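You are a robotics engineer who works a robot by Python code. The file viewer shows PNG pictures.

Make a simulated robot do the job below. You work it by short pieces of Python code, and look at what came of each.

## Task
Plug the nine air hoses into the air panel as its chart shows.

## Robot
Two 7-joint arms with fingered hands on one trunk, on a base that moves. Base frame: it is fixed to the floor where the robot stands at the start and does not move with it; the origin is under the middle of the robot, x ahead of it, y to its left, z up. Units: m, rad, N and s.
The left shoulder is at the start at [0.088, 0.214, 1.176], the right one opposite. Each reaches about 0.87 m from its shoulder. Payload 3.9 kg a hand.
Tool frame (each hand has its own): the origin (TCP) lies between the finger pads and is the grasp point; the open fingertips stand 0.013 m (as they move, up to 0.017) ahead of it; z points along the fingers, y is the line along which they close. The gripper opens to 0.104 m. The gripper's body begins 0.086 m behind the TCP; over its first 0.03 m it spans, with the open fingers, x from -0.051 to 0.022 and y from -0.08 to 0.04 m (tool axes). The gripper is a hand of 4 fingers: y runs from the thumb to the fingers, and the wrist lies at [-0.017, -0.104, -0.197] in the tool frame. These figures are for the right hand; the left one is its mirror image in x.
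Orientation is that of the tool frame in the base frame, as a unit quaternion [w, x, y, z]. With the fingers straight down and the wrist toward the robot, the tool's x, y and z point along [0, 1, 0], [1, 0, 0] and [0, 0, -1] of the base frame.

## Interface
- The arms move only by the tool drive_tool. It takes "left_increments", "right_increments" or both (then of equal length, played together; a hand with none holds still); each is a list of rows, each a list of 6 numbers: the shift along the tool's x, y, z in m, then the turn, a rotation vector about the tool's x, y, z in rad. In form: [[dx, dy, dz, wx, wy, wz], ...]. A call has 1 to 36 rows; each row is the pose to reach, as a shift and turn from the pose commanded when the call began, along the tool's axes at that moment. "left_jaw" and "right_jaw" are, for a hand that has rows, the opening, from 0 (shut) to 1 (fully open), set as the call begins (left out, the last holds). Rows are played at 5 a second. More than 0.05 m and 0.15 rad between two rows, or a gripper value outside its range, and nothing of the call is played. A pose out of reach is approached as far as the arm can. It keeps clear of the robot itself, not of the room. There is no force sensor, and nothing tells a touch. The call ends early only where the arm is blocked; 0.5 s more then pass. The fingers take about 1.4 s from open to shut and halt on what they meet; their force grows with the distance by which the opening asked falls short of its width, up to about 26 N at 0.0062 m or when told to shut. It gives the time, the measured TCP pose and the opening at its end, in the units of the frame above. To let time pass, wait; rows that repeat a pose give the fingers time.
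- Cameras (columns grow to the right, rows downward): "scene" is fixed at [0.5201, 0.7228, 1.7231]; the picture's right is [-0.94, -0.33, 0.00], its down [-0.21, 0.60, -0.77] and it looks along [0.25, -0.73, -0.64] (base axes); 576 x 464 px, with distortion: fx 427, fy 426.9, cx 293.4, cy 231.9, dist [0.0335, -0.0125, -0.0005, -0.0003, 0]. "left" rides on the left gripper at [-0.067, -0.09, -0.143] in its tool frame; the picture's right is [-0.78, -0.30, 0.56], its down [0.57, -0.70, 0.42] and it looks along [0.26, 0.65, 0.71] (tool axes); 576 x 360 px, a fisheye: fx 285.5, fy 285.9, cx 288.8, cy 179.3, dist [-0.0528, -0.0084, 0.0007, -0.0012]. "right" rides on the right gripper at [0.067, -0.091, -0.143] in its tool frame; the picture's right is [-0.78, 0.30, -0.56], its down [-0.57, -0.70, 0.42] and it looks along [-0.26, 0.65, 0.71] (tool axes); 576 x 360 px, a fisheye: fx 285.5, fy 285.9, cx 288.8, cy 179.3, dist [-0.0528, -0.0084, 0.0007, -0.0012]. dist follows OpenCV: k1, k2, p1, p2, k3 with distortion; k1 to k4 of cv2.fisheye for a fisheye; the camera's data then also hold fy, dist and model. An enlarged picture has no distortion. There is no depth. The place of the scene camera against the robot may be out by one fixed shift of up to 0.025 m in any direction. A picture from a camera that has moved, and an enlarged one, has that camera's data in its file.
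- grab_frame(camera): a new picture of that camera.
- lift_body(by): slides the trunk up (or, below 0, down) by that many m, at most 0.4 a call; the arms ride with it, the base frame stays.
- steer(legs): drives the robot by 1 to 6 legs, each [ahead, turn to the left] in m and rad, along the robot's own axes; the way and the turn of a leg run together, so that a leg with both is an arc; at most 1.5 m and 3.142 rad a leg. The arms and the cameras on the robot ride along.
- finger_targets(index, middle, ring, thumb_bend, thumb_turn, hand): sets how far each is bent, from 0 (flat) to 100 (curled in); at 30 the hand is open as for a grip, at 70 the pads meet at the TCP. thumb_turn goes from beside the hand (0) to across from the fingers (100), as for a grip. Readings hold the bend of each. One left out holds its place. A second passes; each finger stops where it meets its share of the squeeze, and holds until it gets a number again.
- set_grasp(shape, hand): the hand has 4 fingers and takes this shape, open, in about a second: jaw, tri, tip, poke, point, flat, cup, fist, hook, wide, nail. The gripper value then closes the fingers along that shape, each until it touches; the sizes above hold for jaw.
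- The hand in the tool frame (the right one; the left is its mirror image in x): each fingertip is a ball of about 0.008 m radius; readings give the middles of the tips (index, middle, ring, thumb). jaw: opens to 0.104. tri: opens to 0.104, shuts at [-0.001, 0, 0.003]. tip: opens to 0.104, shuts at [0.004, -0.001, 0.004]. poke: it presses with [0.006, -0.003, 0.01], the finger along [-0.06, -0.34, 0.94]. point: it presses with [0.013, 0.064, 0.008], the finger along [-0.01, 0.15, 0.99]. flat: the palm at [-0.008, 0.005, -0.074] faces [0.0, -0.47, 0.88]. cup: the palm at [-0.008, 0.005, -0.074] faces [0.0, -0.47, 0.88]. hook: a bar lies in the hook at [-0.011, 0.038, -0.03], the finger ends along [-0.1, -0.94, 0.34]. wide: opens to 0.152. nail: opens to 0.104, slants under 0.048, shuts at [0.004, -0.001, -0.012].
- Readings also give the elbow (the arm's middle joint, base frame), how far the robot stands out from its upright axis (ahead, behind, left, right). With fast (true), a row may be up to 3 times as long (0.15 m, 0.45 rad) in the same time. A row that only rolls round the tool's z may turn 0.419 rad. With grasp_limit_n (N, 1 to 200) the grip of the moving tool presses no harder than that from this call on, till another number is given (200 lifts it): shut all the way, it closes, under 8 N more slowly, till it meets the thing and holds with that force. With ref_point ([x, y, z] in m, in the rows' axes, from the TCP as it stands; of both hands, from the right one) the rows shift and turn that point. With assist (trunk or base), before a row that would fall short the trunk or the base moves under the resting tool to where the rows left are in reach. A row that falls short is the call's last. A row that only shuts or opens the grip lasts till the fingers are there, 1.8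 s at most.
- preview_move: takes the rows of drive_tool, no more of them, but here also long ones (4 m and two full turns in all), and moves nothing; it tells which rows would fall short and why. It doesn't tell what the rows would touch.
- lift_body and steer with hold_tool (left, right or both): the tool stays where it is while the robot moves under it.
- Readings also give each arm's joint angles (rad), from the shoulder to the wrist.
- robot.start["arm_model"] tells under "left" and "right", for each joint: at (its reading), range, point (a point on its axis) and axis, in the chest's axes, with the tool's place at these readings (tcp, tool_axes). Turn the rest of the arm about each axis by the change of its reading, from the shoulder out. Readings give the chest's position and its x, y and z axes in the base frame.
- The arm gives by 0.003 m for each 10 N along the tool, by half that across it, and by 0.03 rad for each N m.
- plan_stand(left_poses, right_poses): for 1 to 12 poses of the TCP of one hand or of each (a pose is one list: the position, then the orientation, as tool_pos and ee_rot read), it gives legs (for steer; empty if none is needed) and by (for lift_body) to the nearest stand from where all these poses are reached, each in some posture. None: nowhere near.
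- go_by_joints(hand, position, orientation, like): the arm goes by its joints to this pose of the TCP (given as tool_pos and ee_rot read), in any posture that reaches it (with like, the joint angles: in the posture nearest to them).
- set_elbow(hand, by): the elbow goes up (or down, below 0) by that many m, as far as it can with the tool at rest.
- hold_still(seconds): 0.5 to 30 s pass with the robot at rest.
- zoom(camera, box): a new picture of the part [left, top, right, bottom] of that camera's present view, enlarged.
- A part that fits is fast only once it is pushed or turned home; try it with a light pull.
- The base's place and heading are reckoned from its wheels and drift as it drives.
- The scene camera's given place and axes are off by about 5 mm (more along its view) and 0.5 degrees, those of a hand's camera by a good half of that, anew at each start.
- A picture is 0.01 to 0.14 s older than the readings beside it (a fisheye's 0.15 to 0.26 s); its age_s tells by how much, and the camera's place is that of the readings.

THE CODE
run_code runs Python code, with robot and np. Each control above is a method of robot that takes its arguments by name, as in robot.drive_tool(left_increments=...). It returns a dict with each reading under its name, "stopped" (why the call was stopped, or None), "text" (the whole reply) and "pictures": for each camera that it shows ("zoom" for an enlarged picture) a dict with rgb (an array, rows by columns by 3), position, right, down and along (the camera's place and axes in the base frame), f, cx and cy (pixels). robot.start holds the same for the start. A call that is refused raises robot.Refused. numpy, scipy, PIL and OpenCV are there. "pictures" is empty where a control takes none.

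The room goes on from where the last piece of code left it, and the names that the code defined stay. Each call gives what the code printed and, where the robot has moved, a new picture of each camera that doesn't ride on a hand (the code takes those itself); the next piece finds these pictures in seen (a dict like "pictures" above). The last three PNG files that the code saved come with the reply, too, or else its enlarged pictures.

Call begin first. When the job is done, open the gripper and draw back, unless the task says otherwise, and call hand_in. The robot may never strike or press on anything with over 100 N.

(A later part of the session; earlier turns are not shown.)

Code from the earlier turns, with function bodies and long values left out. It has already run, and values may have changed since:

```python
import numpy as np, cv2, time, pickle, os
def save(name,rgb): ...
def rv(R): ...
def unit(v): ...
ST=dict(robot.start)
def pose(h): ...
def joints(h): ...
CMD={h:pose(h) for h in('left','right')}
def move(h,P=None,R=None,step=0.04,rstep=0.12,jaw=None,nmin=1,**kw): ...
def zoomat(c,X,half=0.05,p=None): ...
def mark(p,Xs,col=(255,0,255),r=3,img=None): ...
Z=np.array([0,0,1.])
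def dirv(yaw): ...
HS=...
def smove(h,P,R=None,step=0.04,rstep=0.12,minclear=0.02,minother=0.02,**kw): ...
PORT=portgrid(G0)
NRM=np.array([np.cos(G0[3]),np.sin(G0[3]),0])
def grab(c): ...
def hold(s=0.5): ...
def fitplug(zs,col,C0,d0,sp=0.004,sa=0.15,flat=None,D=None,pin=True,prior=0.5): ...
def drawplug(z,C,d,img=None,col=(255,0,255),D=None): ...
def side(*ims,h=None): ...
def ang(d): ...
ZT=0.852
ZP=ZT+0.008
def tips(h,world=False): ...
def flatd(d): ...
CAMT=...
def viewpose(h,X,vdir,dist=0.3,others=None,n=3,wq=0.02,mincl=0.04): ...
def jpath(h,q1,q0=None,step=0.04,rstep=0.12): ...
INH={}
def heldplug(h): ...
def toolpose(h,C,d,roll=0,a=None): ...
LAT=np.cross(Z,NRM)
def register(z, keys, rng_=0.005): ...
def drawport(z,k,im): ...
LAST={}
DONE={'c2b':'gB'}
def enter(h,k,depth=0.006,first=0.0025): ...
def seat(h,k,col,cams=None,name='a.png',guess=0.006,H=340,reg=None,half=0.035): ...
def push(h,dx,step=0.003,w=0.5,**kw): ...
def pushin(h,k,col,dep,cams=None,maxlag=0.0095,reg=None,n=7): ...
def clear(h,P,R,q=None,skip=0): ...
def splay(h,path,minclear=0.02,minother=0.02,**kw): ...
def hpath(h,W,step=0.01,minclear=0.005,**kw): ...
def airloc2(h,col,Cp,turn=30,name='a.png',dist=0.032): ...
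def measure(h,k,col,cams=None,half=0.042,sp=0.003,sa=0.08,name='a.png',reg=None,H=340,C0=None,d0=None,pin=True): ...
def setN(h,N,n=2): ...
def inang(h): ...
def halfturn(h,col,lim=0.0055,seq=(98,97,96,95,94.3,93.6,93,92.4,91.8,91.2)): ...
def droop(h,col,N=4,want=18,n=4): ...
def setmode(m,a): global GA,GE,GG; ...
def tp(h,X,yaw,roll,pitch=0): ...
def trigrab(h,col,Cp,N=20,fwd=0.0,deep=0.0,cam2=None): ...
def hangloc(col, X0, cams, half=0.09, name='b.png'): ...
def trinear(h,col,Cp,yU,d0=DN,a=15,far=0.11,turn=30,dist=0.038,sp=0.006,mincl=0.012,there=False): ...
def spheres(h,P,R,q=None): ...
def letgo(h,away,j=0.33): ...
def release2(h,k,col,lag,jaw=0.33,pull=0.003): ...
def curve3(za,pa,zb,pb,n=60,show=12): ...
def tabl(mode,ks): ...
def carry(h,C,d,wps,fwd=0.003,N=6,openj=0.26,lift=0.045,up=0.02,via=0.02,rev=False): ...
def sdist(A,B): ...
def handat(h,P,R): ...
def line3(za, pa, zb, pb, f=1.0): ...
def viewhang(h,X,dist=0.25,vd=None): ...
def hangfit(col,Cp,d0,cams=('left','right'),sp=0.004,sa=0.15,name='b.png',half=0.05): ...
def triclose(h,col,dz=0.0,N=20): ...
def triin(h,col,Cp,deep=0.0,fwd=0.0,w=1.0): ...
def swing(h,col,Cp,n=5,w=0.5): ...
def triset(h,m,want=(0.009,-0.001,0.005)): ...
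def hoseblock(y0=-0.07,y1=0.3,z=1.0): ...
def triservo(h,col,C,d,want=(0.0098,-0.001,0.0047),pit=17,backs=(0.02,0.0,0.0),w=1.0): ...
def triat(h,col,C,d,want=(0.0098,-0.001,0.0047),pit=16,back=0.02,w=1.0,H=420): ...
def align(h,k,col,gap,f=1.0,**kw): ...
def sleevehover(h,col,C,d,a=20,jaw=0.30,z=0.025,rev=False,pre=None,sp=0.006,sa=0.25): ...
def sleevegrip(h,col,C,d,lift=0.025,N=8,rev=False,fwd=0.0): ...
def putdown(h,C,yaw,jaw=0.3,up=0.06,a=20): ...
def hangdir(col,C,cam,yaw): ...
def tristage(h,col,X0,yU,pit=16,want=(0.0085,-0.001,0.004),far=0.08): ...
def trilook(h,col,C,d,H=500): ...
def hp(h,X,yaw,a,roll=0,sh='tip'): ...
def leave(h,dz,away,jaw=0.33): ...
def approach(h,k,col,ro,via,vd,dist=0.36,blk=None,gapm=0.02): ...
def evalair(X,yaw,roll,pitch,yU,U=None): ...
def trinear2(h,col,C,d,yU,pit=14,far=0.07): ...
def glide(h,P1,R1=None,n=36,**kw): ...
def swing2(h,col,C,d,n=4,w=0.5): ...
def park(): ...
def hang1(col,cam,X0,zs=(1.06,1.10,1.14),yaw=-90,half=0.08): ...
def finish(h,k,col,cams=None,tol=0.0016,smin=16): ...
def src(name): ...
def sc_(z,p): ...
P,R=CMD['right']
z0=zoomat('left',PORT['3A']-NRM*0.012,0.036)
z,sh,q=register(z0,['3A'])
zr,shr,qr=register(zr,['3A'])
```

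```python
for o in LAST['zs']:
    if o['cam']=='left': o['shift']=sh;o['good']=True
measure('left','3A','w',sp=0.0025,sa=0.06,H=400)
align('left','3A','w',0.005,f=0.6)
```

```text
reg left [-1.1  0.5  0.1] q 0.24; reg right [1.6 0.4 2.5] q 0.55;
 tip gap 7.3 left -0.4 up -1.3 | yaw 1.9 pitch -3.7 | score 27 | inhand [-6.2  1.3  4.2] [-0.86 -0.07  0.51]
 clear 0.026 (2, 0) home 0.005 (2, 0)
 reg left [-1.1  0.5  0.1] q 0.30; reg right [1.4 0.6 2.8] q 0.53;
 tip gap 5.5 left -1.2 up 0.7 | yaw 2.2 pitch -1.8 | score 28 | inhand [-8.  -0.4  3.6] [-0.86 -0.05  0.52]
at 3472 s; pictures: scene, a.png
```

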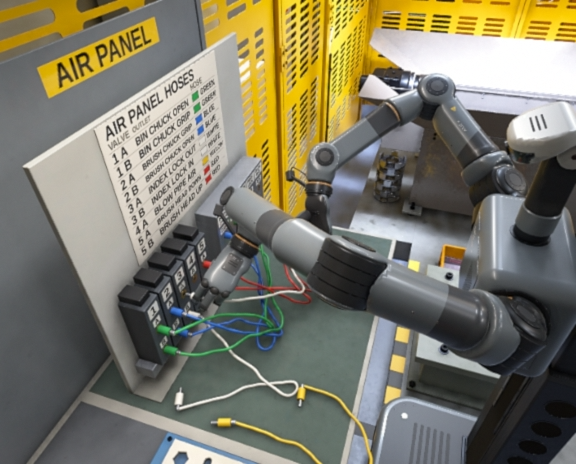

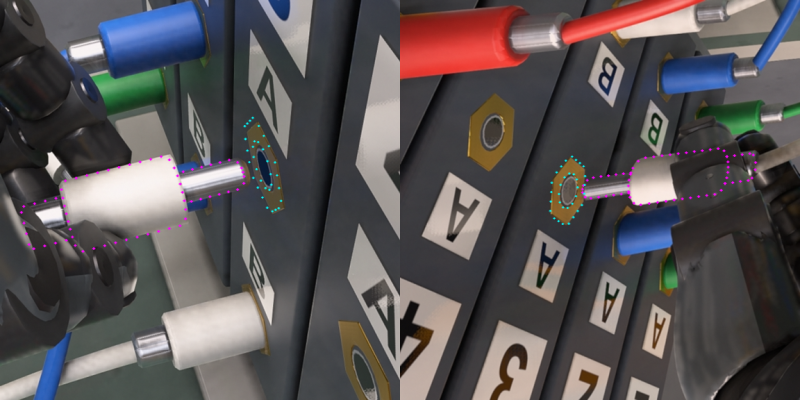

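```python
s_=src('measure').split('\n',1)[1].replace('if q<0.3:','if q<0.2:')
open('/workdir/lib50.py','w').write(s_+'\n');exec(s_,globals())
measure('left','3A','w',sp=0.0025,sa=0.06,H=400)
align('left','3A','w',0.003,f=0.0)
```

```text
reg left [-0.6 -0.4 -0.4] q 0.30; reg right [1.5 0.5 2.7] q 0.53;
 tip gap 5.3 left 0.3 up 0.3 | yaw 1.6 pitch -1.5 | score 26 | inhand [-8.   1.3  4.3] [-0.86 -0.06  0.51]
 clear 0.023 (2, 0) home 0.004 (2, 0)
 reg left [-1.3 -0.1 -0.5] q 0.35; reg right [1.7 0.3 2.3] q 0.46;
 tip gap 3.3 left 0.6 up -0.1 | yaw 2.1 pitch -2.4 | score 26 | inhand [-7.2  1.1  4.3] [-0.85 -0.06  0.53]
at 3473 s; pictures: scene, a.png
```

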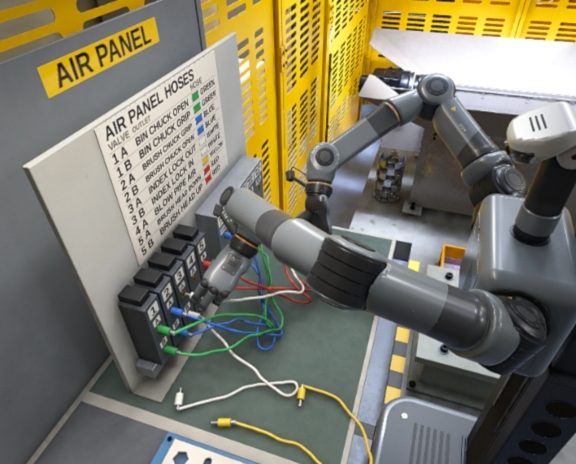

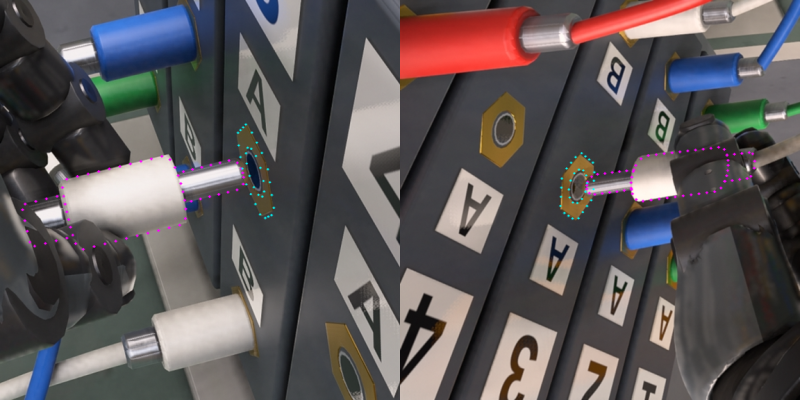

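```python
h,k,col='left','3A','w'
enter(h,k);dep=seat(h,k,col)[0];lag=0
if dep>0.003: dep,lag=pushin(h,k,col,dep,None,maxlag=0.0075,n=4)
print(dep,lag)
```

```text
entered; lag 3.8 lat -2.6 up -0.5 [ -7.9  14.1   3.9   2.1 -10.7   2.1]
 depth 4.3 of 15.7 | left 0.3 up 0.6 | yaw -0.5 pitch 1.2 | score 13
push 0.005 lag 3.5 lat -2.2 up -0.1 [ -7.9  14.1   3.9   2.1 -10.7   2.1]
 depth 7.9 of 15.7 | left 1.5 up -1.6 | yaw 2.4 pitch -5.0 | score 13
push 0.005 lag 5.1 lat -1.2 up 1.8 [ -7.9  14.1   3.9   3.4 -10.    1.8]
 depth 9.7 of 15.7 | left -0.1 up 0.6 | yaw -2.7 pitch -0.5 | score 13
!! short left 0.0094 0.003 []
push 0.005 lag 8.9 lat -2.1 up 1.9 [-7.9 14.1  3.9  4.2 -9.7  1.6]
 depth 10.8 of 15.7 | left -1.6 up 1.0 | yaw -3.9 pitch -0.1 | score 13
0.010822465245546515 0.008854241957277314
at 3479 s; pictures: scene, a.png
```

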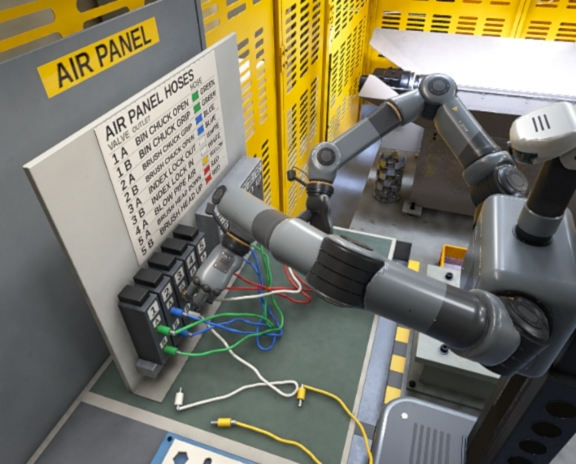

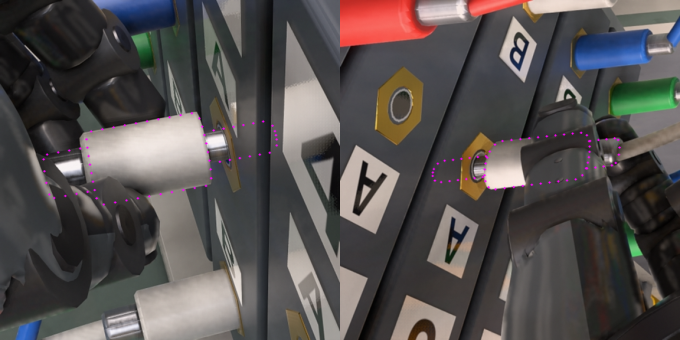

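```python
lag=push(h,-0.007)
dep=seat(h,k,col,guess=0.011,H=450)[0]
print(clear(h,*pose(h),joints(h)),joints(h).round(2))
print((np.array(ST['left_fingertips'])[[0,1,3]]*1e3).round(1).tolist())
```

```text
push -0.007 lag 4.1 lat -2.7 up 0.8 [-7.9 14.1  3.9  2.6 -9.8  1.3]
 depth 10.8 of 15.7 | left -1.8 up 1.2 | yaw -3.3 pitch 0.4 | score 15
(0.010076460002440342, (2, 0)) [ 1.99  0.76 -1.97  1.26 -1.76  1.58 -0.51]
[[-7.9, 14.1, 3.9], [11.4, 8.6, 2.3], [2.6, -9.8, 1.3]]
at 3480 s; pictures: scene, a.png
```

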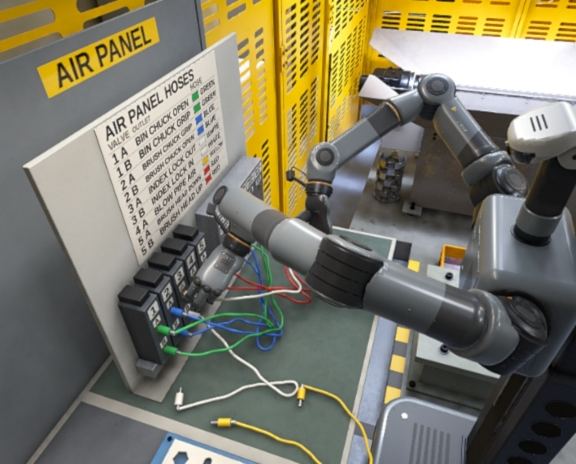

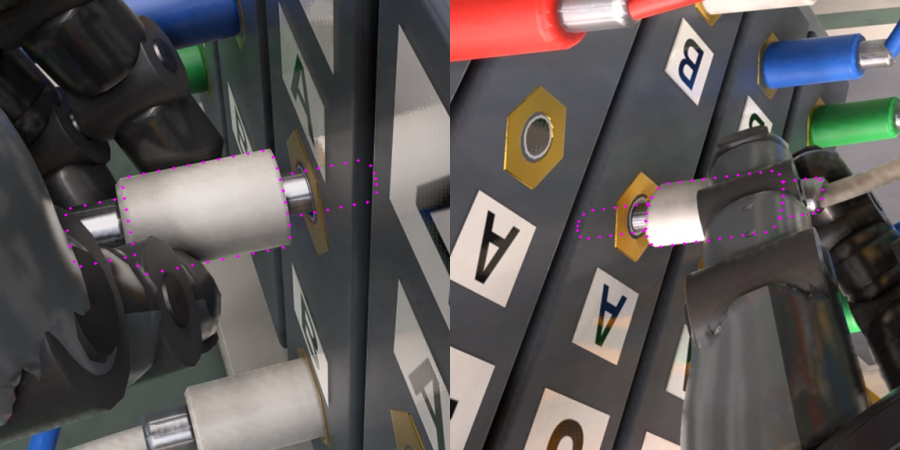

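```python
P,R=CMD[h];move(h,P-LAT*0.002+Z*0.0005,R);hold()
lag=push(h,-0.002)
Pm,Rm=pose(h);print('rot err',np.degrees(rv(Rm@CMD[h][1].T)).round(2))
dep=seat(h,k,col,guess=0.011,H=450)[0]
```

```text
push -0.002 lag 1.8 lat -2.6 up 0.6 [-8.6 14.7  4.1  2.  -9.7  2. ]
rot err [-0.23 -0.05 -0.4 ]
 depth 11.1 of 15.7 | left -0.2 up 0.7 | yaw -0.5 pitch -0.6 | score 13
at 3482 s; pictures: scene, a.png
```

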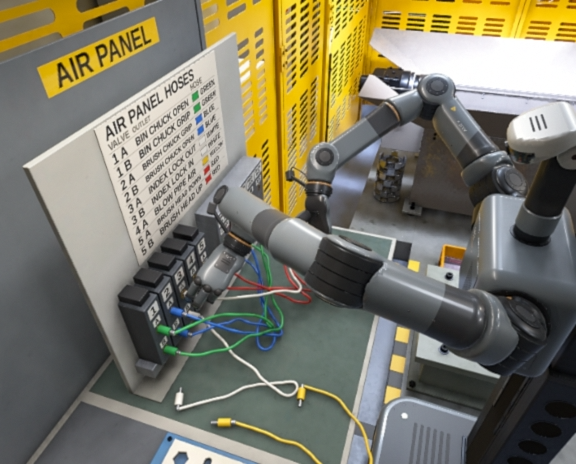

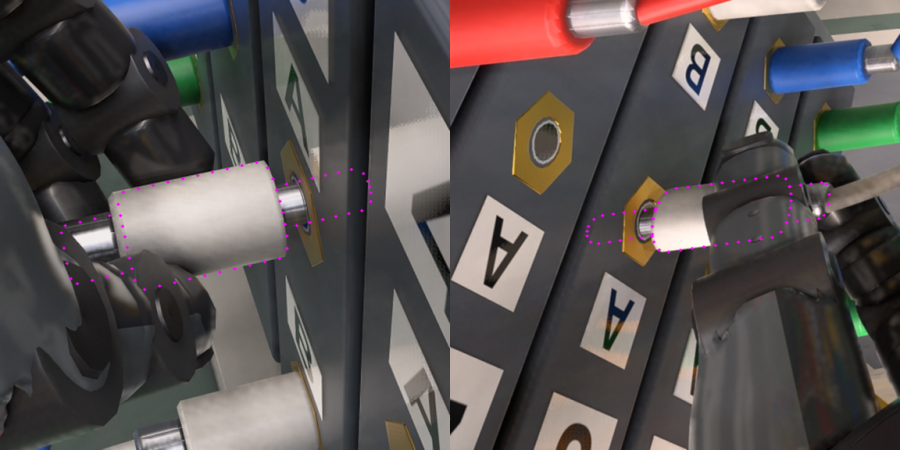

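```python
P,R=CMD[h];move(h,P+LAT*0.001,R);hold()
for i in range(3):
    lag=push(h,0.003);dep=seat(h,k,col,guess=0.012,H=450)[0]
    if dep>0.0148 or lag>0.009: break
print((np.array(ST['left_fingertips'])[[0,1,3]]*1e3).round(1).tolist())
Pm,Rm=pose(h);print('rot err',np.degrees(rv(Rm@CMD[h][1].T)).round(2))
```

```text
push 0.003 lag 4.3 lat -2.2 up 1.2 [ -8.6  14.7   4.1   2.9 -10.6   1.9]
 depth 10.9 of 15.7 | left -1.3 up 1.0 | yaw -2.3 pitch -0.4 | score 15
push 0.003 lag 6.6 lat -1.2 up 0.0 [ -8.6  14.7   4.1   2.9 -10.6   1.9]
 depth 10.4 of 15.7 | left 1.0 up -0.7 | yaw 2.2 pitch -4.6 | score 12
!! short left 0.009 0.003 []
push 0.003 lag 8.7 lat -1.7 up 1.2 [ -7.   14.5   4.    4.6 -10.3   1.8]
 depth 11.5 of 15.7 | left -0.1 up 0.7 | yaw -1.7 pitch -0.1 | score 12
[[-7.0, 14.5, 4.0], [11.4, 8.6, 2.3], [4.6, -10.3, 1.8]]
rot err [-0.08  0.28 -0.1 ]
at 3486 s; pictures: scene, a.png
```

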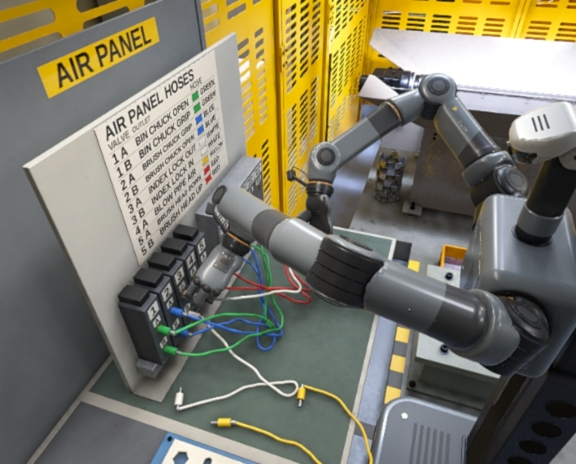

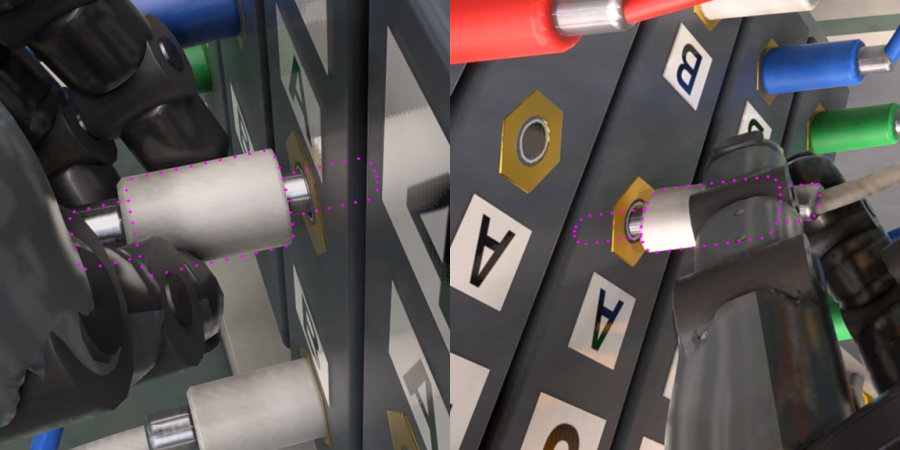

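```python
lag=push(h,-0.006)
print(src('clear'));print(src('spheres'))
Pm,Rm=pose(h);cam=Pm+Rm@CAMT[h][0];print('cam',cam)
S=spheres(h,Pm,Rm,joints(h));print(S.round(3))
print('other',sdist(S,spheres('right',*pose('right'),joints('right'))))
save('a.png',side(zoomat('scene',np.array([0.92,0.12,1.1]),0.15)['rgb'],grab('right')['rgb'],h=480))
```

```text
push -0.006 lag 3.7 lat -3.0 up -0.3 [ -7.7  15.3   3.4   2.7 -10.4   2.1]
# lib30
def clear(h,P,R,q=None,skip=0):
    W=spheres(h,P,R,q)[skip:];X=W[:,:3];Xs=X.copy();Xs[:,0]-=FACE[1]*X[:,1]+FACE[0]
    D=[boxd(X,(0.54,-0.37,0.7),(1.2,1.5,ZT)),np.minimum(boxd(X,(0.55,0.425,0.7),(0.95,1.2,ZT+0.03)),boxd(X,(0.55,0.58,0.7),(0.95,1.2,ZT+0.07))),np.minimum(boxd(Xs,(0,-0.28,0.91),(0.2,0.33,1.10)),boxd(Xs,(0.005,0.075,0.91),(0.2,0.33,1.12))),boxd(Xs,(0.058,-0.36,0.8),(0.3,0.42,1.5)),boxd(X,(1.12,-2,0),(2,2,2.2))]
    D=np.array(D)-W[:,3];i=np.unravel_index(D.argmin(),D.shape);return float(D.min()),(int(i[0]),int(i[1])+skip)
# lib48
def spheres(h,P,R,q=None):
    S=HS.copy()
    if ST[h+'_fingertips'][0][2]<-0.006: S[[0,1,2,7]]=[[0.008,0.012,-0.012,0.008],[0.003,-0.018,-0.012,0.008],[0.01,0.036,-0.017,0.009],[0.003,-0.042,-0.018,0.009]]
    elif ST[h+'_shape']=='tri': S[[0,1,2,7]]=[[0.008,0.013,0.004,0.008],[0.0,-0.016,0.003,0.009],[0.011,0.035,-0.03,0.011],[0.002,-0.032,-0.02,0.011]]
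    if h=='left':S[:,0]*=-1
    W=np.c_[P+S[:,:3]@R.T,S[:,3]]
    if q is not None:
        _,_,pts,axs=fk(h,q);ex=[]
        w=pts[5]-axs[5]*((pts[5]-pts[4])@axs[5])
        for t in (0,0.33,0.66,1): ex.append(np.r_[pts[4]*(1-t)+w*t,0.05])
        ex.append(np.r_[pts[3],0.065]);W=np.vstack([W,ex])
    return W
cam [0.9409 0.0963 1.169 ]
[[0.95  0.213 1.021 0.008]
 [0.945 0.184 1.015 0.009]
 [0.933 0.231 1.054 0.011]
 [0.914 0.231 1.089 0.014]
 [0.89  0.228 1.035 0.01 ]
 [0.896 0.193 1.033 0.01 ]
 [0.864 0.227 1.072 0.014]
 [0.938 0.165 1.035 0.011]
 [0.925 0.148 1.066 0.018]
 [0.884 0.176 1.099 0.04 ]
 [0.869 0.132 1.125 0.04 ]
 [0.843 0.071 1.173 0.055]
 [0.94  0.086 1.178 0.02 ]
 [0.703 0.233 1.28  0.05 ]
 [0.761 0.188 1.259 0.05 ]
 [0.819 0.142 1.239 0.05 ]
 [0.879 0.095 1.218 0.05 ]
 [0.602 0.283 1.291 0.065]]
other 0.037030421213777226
at 3488 s; pictures: scene, a.png
```

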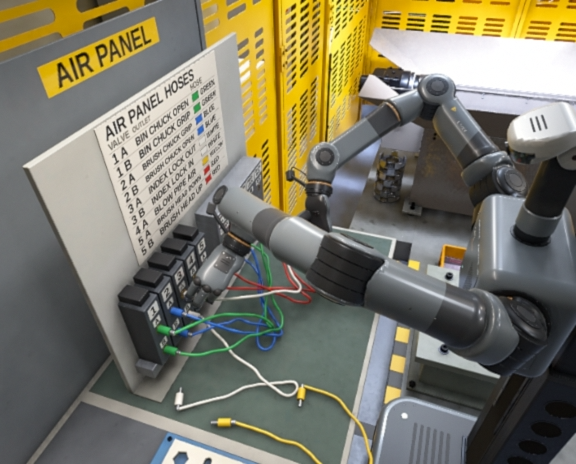

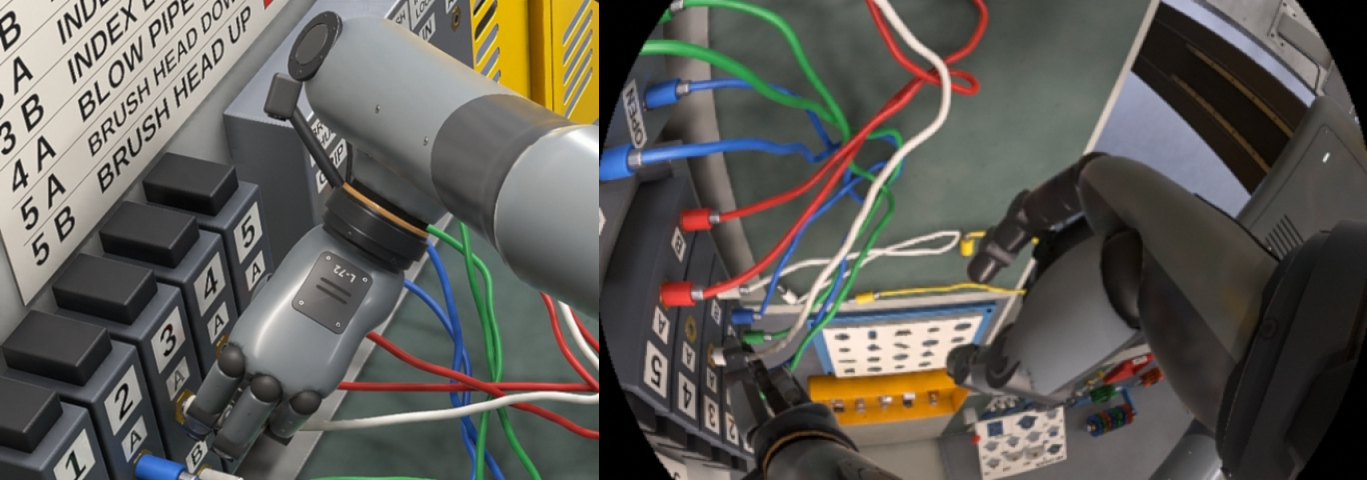

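```python
P,R=CMD['right'];v=unit(np.array([-0.37,-0.85,0.15]))
print(smove('right',P+v*0.04,R,minclear=0.01,minother=0.01));hold()
lag=push(h,0.0005)
print(ST['left_tool_pos'] if 'left_tool_pos' in ST else ST.keys())
dep=seat(h,k,col,guess=0.011,H=450)[0]
```

```text
True
push 0.0005 lag 4.2 lat -3.4 up -0.3 [ -7.7  15.3   3.4   2.7 -10.4   2.1]
[0.9421, 0.199, 1.0193]
 depth 11.2 of 15.7 | left -0.9 up 0.7 | yaw -0.5 pitch -1.0 | score 14
at 3490 s; pictures: scene, a.png
```

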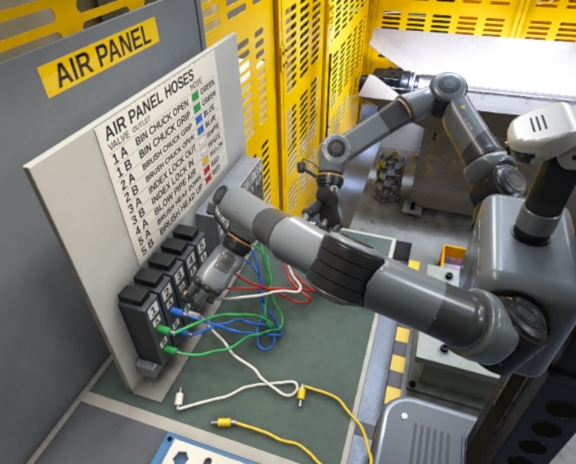

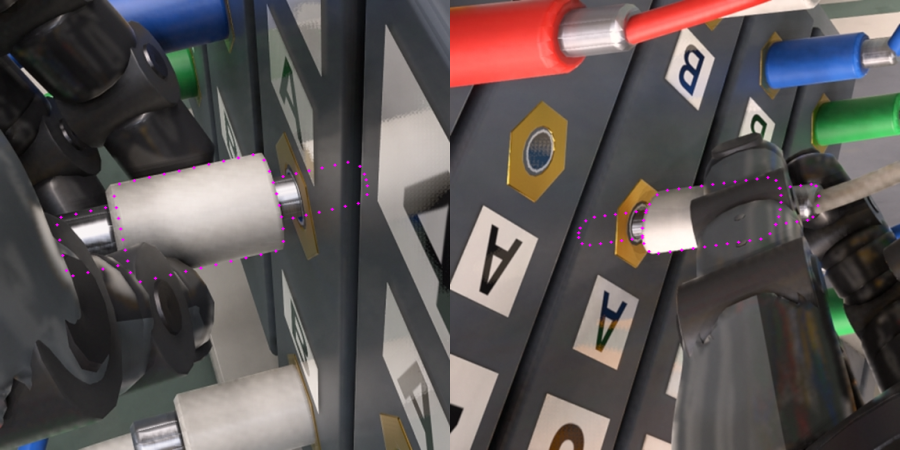

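```python
P,R=CMD[h];move(h,P+LAT*0.0012,R);hold()
for dx in (0.005,0.002,0.002):
    lag=push(h,dx);dep=seat(h,k,col,guess=0.013,H=450)[0]
    if dep>0.0145 or lag>0.0115: break
print((np.array(ST['left_fingertips'])[[0,1,3]]*1e3).round(1).tolist())
Pm,Rm=pose(h);print('rot err',np.degrees(rv(Rm@CMD[h][1].T)).round(2))
```

```text
push 0.005 lag 7.2 lat -3.1 up 0.4 [ -7.7  15.3   3.4   4.2 -11.2   1.6]
 depth 11.3 of 15.7 | left -1.3 up 1.1 | yaw -2.0 pitch -0.2 | score 13
!! short left 0.0099 0.008 []
push 0.002 lag 9.0 lat -3.9 up 0.2 [ -7.7  15.3   3.4   4.2 -11.2   1.6]
 depth 11.7 of 15.7 | left -1.6 up 1.0 | yaw -3.4 pitch 0.0 | score 14
!! short left 0.0081 0.008 []
push 0.002 lag 7.7 lat -2.6 up 0.2 [ -7.7  15.3   3.4   4.2 -11.2   1.6]
 depth 15.2 of 15.7 | left -1.6 up 0.8 | yaw -3.5 pitch -0.2 | score 14
[[-7.7, 15.3, 3.4], [11.4, 8.6, 2.3], [4.2, -11.2, 1.6]]
rot err [-0.05  0.18 -0.22]
at 3494 s; pictures: scene, a.png
```

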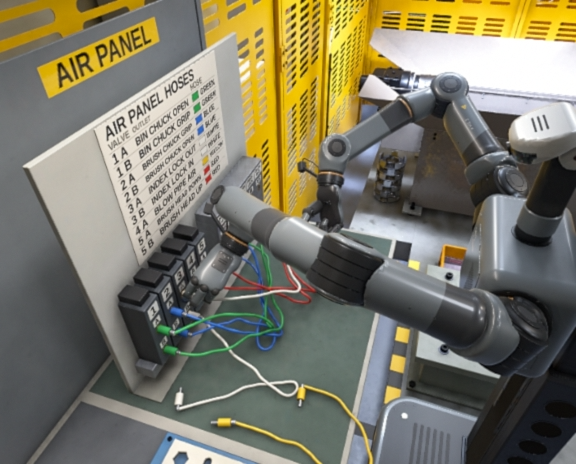

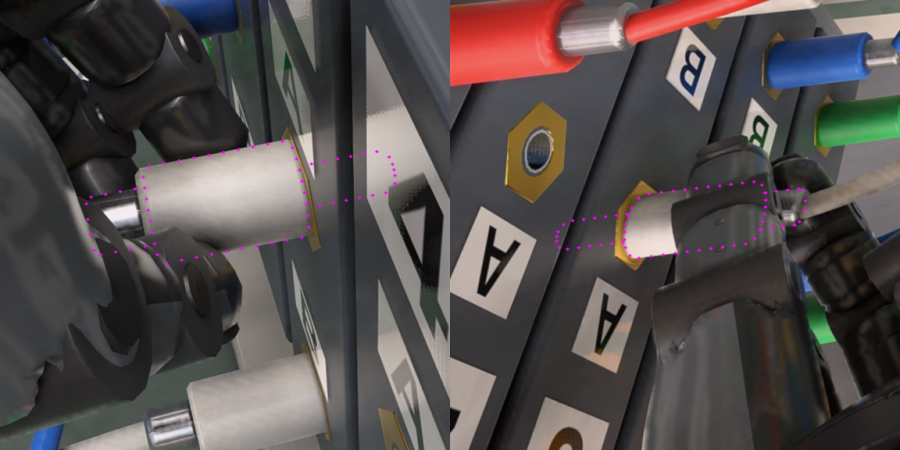

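```python
lag=push(h,0.001);setmode('tri',15);release2(h,k,col,lag-0.0025,jaw=0.3);DONE[k]='wA'
```

```text
!! short left 0.0088 0.007 []
push 0.001 lag 8.5 lat -2.5 up 0.2 [ -7.6  14.8   4.5   4.2 -11.2   1.6]
push -0.008957611834326005 lag 1.5 lat -1.4 up 0.5 [ -7.8  14.    4.9   3.4 -10.4   2. ]
at 3501 s; pictures: scene, s.png
```

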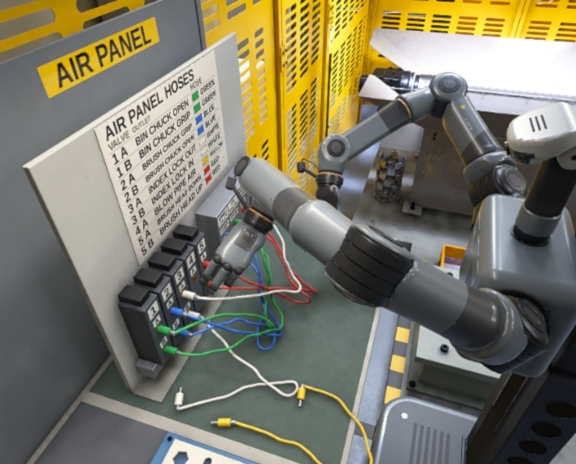

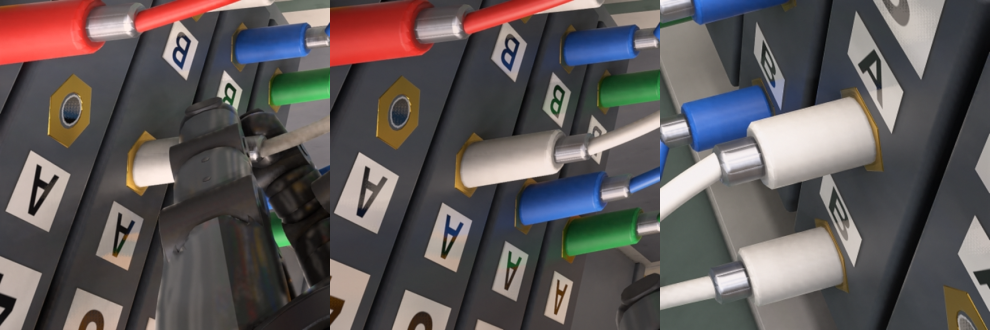

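```python
P,R=CMD['right'];smove('right',P+np.array([-0.04,-0.1,0.08]),R,minother=0.012)
P,R=CMD['left'];smove('left',P+np.array([-0.08,0.03,0.08]),R,minother=0.012)
park()
```

```text
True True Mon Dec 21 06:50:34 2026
at 3516 s; pictures: scene, o.png, b.png
```

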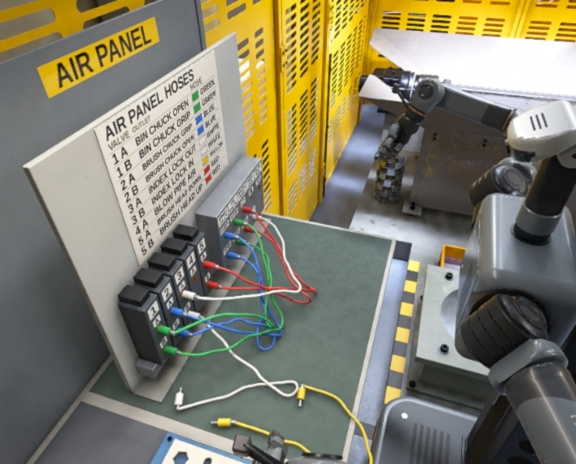

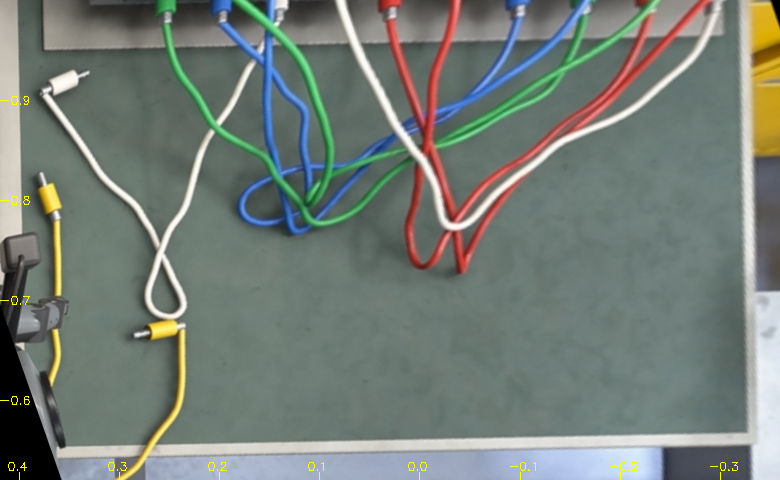

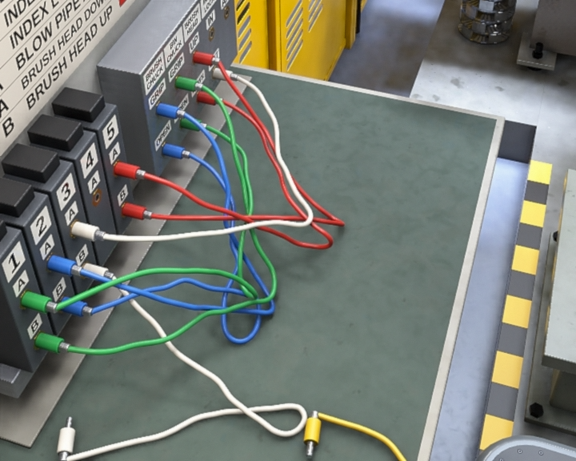

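```python
for n in ['sleevehover','sleevegrip','carry','putdown','sloc','pxplug','locate','wpath']: print(src(n))
z=zoomat('scene',np.array([0.92,0.355,0.86]),0.05)
C,d,s=fitplug([z],'w',np.array([0.92,0.355,0.861]),dirv(-65),0.006,0.2,flat=0.861);print(C,ang(d),s)
save('a.png',side(drawplug(z,C,d),zoomat('scene',np.array([0.85,0.3,0.88]),0.14)['rgb'],h=480))
```

```text
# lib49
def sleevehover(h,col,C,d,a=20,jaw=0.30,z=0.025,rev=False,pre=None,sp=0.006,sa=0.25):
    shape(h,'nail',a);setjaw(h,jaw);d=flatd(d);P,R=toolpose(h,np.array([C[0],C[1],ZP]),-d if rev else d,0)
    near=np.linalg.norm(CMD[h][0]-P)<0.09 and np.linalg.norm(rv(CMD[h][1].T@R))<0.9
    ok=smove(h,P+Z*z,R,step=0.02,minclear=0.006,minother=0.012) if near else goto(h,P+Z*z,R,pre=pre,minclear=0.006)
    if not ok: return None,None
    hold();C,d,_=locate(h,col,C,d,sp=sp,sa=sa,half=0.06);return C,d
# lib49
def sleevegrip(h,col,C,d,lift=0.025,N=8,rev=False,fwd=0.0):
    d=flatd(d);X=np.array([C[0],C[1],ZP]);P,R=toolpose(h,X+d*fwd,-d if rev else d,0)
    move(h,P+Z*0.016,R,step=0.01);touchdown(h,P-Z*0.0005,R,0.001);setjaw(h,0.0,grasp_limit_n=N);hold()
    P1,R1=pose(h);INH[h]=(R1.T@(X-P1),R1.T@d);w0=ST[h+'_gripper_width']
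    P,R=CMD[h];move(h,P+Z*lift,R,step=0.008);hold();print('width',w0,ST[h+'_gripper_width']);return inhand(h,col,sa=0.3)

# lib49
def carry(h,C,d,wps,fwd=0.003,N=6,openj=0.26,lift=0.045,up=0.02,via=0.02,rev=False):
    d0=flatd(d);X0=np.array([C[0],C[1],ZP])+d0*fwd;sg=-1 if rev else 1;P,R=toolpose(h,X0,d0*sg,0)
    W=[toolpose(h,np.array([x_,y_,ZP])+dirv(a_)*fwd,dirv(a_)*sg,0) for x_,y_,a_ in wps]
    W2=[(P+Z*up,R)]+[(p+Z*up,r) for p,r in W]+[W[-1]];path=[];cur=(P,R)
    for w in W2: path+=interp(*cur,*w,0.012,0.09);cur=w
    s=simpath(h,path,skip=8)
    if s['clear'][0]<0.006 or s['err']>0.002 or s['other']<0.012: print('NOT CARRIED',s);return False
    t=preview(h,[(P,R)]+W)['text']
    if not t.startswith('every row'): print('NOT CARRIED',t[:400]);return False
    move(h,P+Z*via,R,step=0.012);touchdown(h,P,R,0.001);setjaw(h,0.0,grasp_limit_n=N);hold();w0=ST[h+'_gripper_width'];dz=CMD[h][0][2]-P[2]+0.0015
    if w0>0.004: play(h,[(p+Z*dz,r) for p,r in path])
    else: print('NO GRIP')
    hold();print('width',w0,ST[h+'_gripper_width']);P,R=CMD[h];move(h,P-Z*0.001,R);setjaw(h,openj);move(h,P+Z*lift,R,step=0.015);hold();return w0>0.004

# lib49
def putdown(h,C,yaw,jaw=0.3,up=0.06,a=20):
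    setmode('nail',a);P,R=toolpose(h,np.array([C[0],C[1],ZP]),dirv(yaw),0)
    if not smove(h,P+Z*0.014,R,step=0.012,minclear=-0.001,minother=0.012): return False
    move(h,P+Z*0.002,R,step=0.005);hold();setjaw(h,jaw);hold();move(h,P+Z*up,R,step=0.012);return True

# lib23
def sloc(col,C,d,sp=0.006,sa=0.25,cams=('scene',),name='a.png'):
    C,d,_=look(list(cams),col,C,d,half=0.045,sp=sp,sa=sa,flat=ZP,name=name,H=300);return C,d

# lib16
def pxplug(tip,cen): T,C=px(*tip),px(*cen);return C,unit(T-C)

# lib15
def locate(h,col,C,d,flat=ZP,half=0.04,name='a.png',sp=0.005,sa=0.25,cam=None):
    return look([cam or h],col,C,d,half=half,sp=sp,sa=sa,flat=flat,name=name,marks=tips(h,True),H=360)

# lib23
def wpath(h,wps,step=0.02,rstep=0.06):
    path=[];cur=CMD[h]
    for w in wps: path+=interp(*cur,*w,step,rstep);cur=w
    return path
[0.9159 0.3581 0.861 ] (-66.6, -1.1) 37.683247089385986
at 3516 s; pictures: a.png
```

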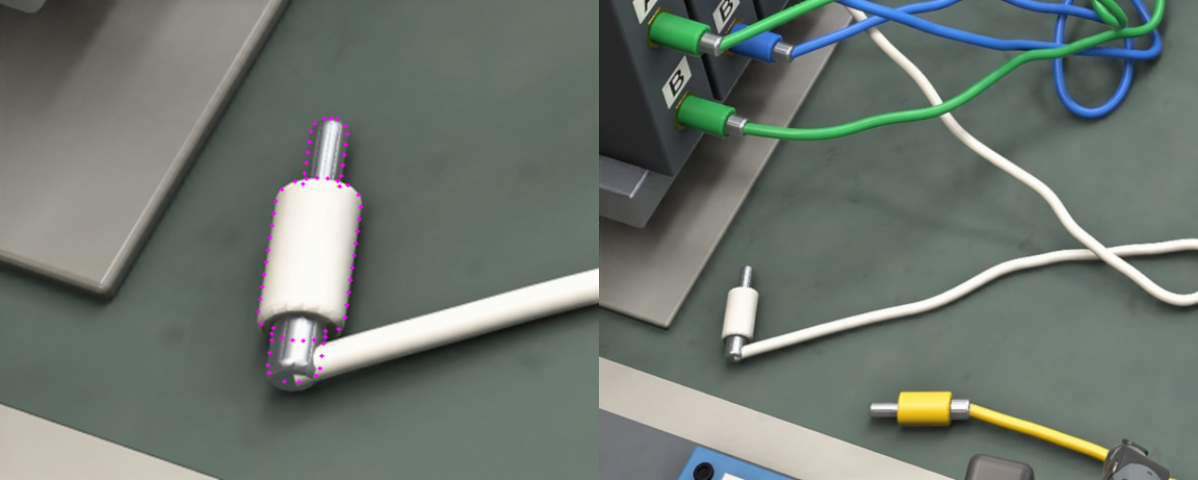

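```python
C2,d2=sleevehover('left','w',C,d,a=26,jaw=0.28,z=0.03)
print(C2,ang(d2) if d2 is not None else None)
```

```text
NOT MOVED {'err': np.float64(0.0), 'marg': 0.16, 'clear': (0.003, (1, 4)), 'other': 0.759, 'jump': 0.22, 'q': array([ 1.08,  1.48, -1.32,  1.47, -1.73,  0.59, -1.99])}
None None
at 3519 s; pictures: scene
```

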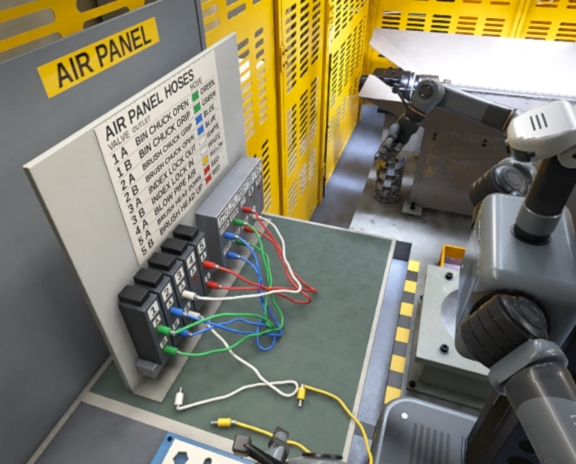

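```python
print((np.array(ST['left_fingertips'])*1e3).round(0));print(HS)
G1=np.array([[0.93,0.304,1.019,0.005],[0.90,0.295,1.01,0.004],[0.87,0.27,0.99,0.004],[0.84,0.24,0.96,0.004],[0.93,0.304,0.949,0.005],[0.95,0.304,0.949,0.008],[0.95,0.304,1.019,0.008],[0.90,0.295,0.935,0.004],[0.87,0.27,0.91,0.004]])
for a_ in (8,14,20,26):
    setmode('nail',a_)
    P,R=toolpose('left',np.array([C[0],C[1],ZP]),flatd(d),0)
    H_=handat('left',P,R);S=H_[0]
    print(a_,'marg %.2f'%H_[1],clear('left',P,R,H_[3],skip=2),clear('left',P+Z*0.03,R,H_[3]),'green %.3f'%sdist(S,G1),S[[2,3,4,5,6]].round(3).tolist())
```

```text
[[ -9.  21. -12.]
 [ 10.  -4. -46.]
 [ 30.  -7. -54.]
 [ -0. -23. -13.]]
[[ 0.008  0.016  0.003  0.009]
 [ 0.008 -0.018  0.003  0.009]
 [ 0.012  0.035 -0.03   0.011]
 [ 0.012  0.04  -0.07   0.014]
 [-0.036  0.035 -0.035  0.01 ]
 [-0.034  0.    -0.035  0.01 ]
 [-0.04   0.04  -0.08   0.014]
 [ 0.008 -0.032 -0.02   0.011]
 [ 0.005 -0.045 -0.055  0.018]
 [-0.012 -0.01  -0.1    0.04 ]
 [-0.015 -0.05  -0.135  0.04 ]
 [-0.017 -0.104 -0.197  0.055]
 [ 0.07  -0.099 -0.152  0.02 ]]
8 marg 0.86 (0.0008346430787307211, (1, 4)) (0.018824319926791712, (1, 4)) green -0.003 [[0.949, 0.375, 0.866, 0.009], [0.949, 0.382, 0.919, 0.014], [0.921, 0.414, 0.878, 0.01], [0.893, 0.393, 0.878, 0.01], [0.92, 0.425, 0.922, 0.014]]
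14 marg 0.88 (-0.000616500114740395, (1, 4)) (0.013417217370047236, (1, 4)) green 0.006 [[0.949, 0.376, 0.866, 0.009], [0.947, 0.387, 0.918, 0.014], [0.921, 0.416, 0.872, 0.01], [0.893, 0.394, 0.874, 0.01], [0.917, 0.431, 0.915, 0.014]]
20 marg 0.88 (-0.0015554316828923966, (1, 4)) (0.008147446138478663, (1, 4)) green 0.020 [[0.949, 0.376, 0.866, 0.009], [0.945, 0.393, 0.916, 0.014], [0.92, 0.417, 0.867, 0.01], [0.892, 0.395, 0.869, 0.01], [0.915, 0.436, 0.908, 0.014]]
26 marg 0.89 (-0.0019718644949805377, (1, 4)) (0.003291914440313487, (1, 4)) green 0.034 [[0.948, 0.377, 0.865, 0.009], [0.942, 0.398, 0.913, 0.014], [0.92, 0.417, 0.862, 0.01], [0.892, 0.396, 0.865, 0.01], [0.913, 0.44, 0.9, 0.014]]
at 3519 s; pictures: none, as the robot has not moved
```

```python
print(src('drag'));print(src('px'));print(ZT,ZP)
z=zoomat('scene',np.array([0.9,0.41,0.86]),0.11)
pts=[[x_,y_,ZT] for x_ in (0.85,0.9,0.95) for y_ in (0.375,0.425,0.475)]
save('a.png',mark(z,np.array(pts),r=3))
```

```text
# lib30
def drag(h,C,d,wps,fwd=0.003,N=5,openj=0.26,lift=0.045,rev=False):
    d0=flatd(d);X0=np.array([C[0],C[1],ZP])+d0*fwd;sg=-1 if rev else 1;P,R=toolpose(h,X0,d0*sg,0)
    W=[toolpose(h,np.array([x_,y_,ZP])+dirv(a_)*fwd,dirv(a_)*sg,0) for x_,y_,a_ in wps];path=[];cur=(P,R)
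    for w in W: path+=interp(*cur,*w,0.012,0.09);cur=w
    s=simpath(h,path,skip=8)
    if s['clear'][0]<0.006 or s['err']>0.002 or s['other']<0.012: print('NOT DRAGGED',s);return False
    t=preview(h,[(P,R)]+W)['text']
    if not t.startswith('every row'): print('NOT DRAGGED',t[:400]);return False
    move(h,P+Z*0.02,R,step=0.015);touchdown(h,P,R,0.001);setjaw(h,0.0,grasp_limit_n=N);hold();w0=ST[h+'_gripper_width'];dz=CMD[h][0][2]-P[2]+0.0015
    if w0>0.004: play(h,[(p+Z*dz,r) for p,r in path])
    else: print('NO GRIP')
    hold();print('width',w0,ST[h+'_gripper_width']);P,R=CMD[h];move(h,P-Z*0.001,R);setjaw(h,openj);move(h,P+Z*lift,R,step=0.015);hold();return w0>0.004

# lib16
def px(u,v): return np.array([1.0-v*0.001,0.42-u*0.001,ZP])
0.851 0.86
at 3519 s; pictures: a.png
```

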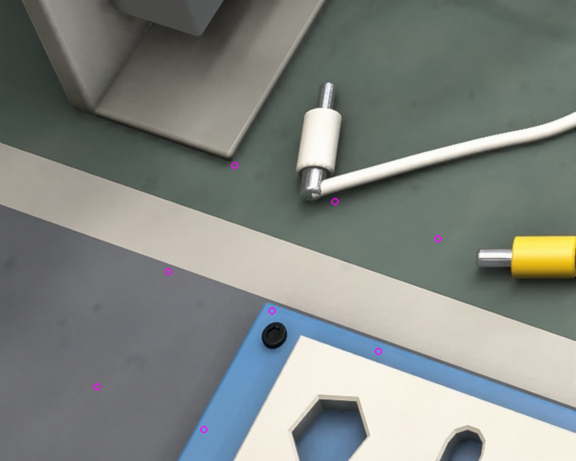

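```python
s_=src('clear').split('\n',1)[1].replace("boxd(X,(0.55,0.425,0.7),(0.95,1.2,ZT+0.03))","np.minimum(boxd(X,(0.55,0.425,0.7),(0.903,1.2,ZT+0.016)),boxd(X,(0.55,0.436,0.7),(0.887,1.2,ZT+0.03)))")
open('/workdir/lib50.py','a').write(s_+'\n');exec(s_,globals())
C2,d2=sleevehover('left','w',C,d,a=20,jaw=0.26,z=0.03)
print(C2,ang(d2) if d2 is not None else None)
```

```text
plug [0.9189 0.3578 0.86  ] (-66.1, -0.9) score 32.4
[0.9189 0.3578 0.86  ] (-66.1, -0.9)
at 3524 s; pictures: scene, a.png
```

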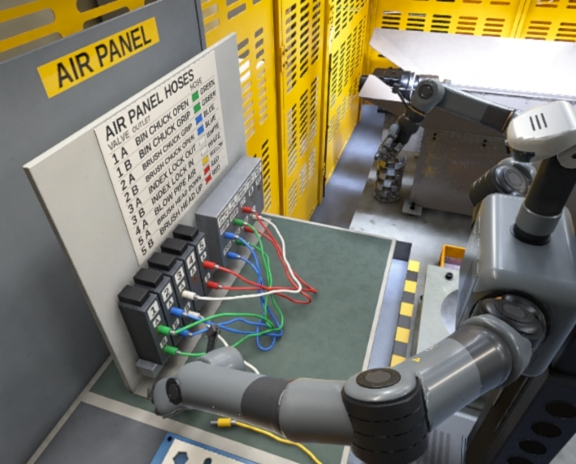

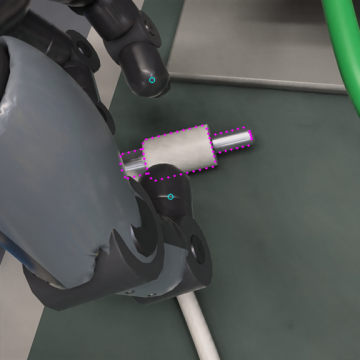

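```python
s=sleevegrip('left','w',C2,d2,lift=0.02,N=10,fwd=0.001)
print((tips('left').ravel()*1e3).round(1))
```

```text
touch lag [np.float64(0.4), np.float64(0.5), np.float64(1.1)] tips z [0.8603 0.8602]
width 0.009 0.0079
inhand [  1.1   0.7 -11.9] [-0.82 -0.27  0.5 ] score 26 tips [ -8.2   9.  -12.8   1.1 -16.  -13.3]
[ -8.2   9.  -12.8   1.1 -16.  -13.3]
at 3531 s; pictures: scene, g.png
```

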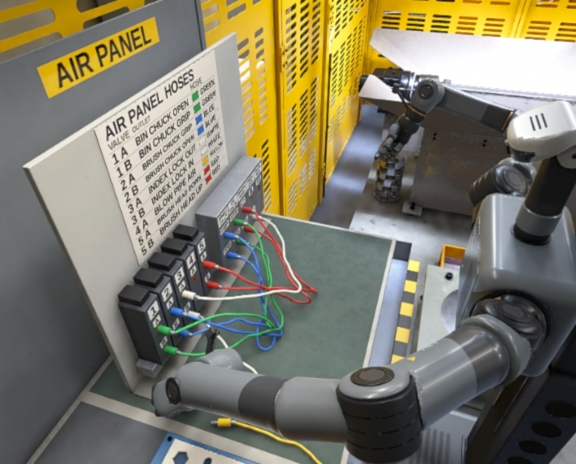

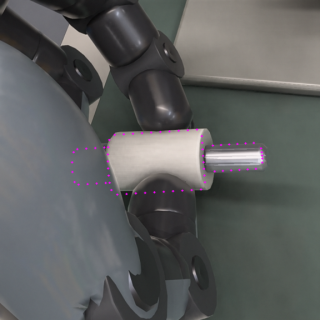

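```python
Po,Ro,qo=viewpose('right',np.array([0.74,0.22,0.9]),[-0.3,-0.8,0.5],0.5,others=hoseblock(-0.25,0.3,1.05),n=4)
print(splay('right',jpath('right',qo),minclear=0.015,minother=0.012))
setmode('nail',20)
hpath('left',[((0.88,0.355,0.895),-66,0),((0.80,0.345,0.92),-66,0),((0.72,0.30,0.96),-70,5)],minclear=0.003);hold()
print((tips('left').ravel()*1e3).round(1))
save('a.png',side(zoomat('right',np.array([0.74,0.26,0.9]),0.17)['rgb'],zoomat('left',heldplug('left')[0],0.09)['rgb'],h=520))
```

```text
view right cost 0.013 dir [-0.16 -0.8   0.57] dist 0.51 q [ 1.92  1.93 -2.02  2.26 -0.82  1.26 -2.07] P [ 0.572 -0.145  1.034]
True
moved True
[ -8.2   9.  -12.8   1.1 -16.  -13.3]
at 3540 s; pictures: scene, a.png
```

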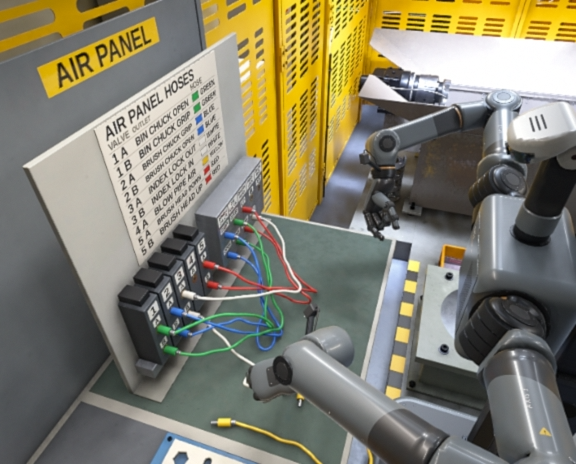

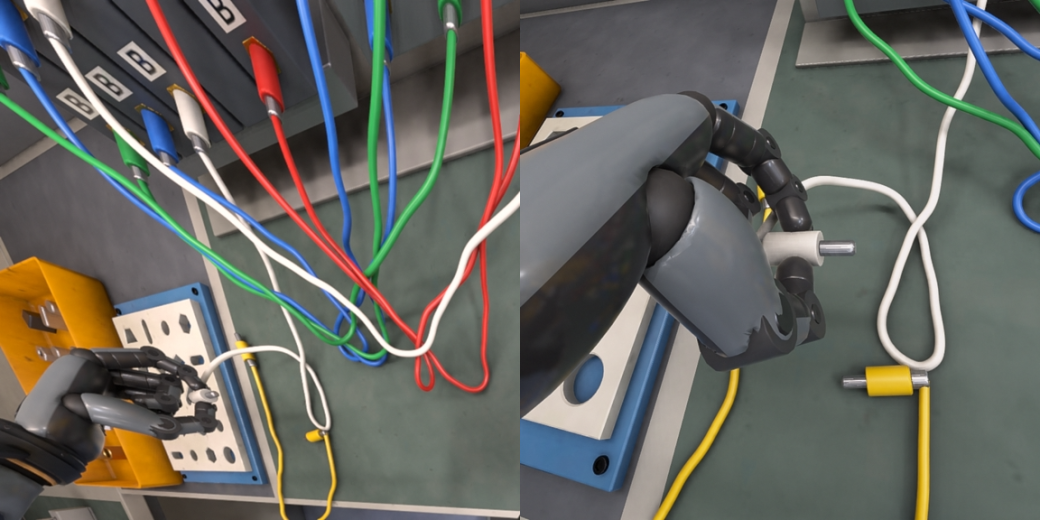

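```python
hpath('left',[((0.65,0.27,1.0),-72,8),((0.60,0.22,1.03),-78,12)],minclear=0.003);hold()
print((tips('left').ravel()*1e3).round(1))
save('a.png',side(zoomat('right',np.array([0.70,0.23,0.93]),0.17)['rgb'],zoomat('left',np.array([0.70,0.24,0.9]),0.16)['rgb'],h=520))
```

```text
NOT MOVED left hand would fall short: row 14, 15, 16, 17 (row 14: joint 2, 4 at its end (1 is at the shoulder); short by 0.012 m and 0.017 rad; another posture of the arm reaches the last pose; with assist the robot looks for a place from which the rows are in reach)
left fingertips at the last pose, as now bent (base frame): [[0.609, 0.22, 1.029], [0.595, 0.249, 1.069], [0.585, 0.267, 1.07], [0.583, 0.219, 1.033]] {'err': np.float64(0.0562), 'marg': 0.03, 'clear': (0.105, (0, 0)), 'other': 0.32, 'jump': 0.42, 'q': array([ 0.65,  2.1 , -0.4 ,  2.48, -1.43,  1.04, -1.76])}
moved False
[ -8.2   9.  -12.8   1.1 -16.  -13.3]
at 3540 s; pictures: scene, a.png
```

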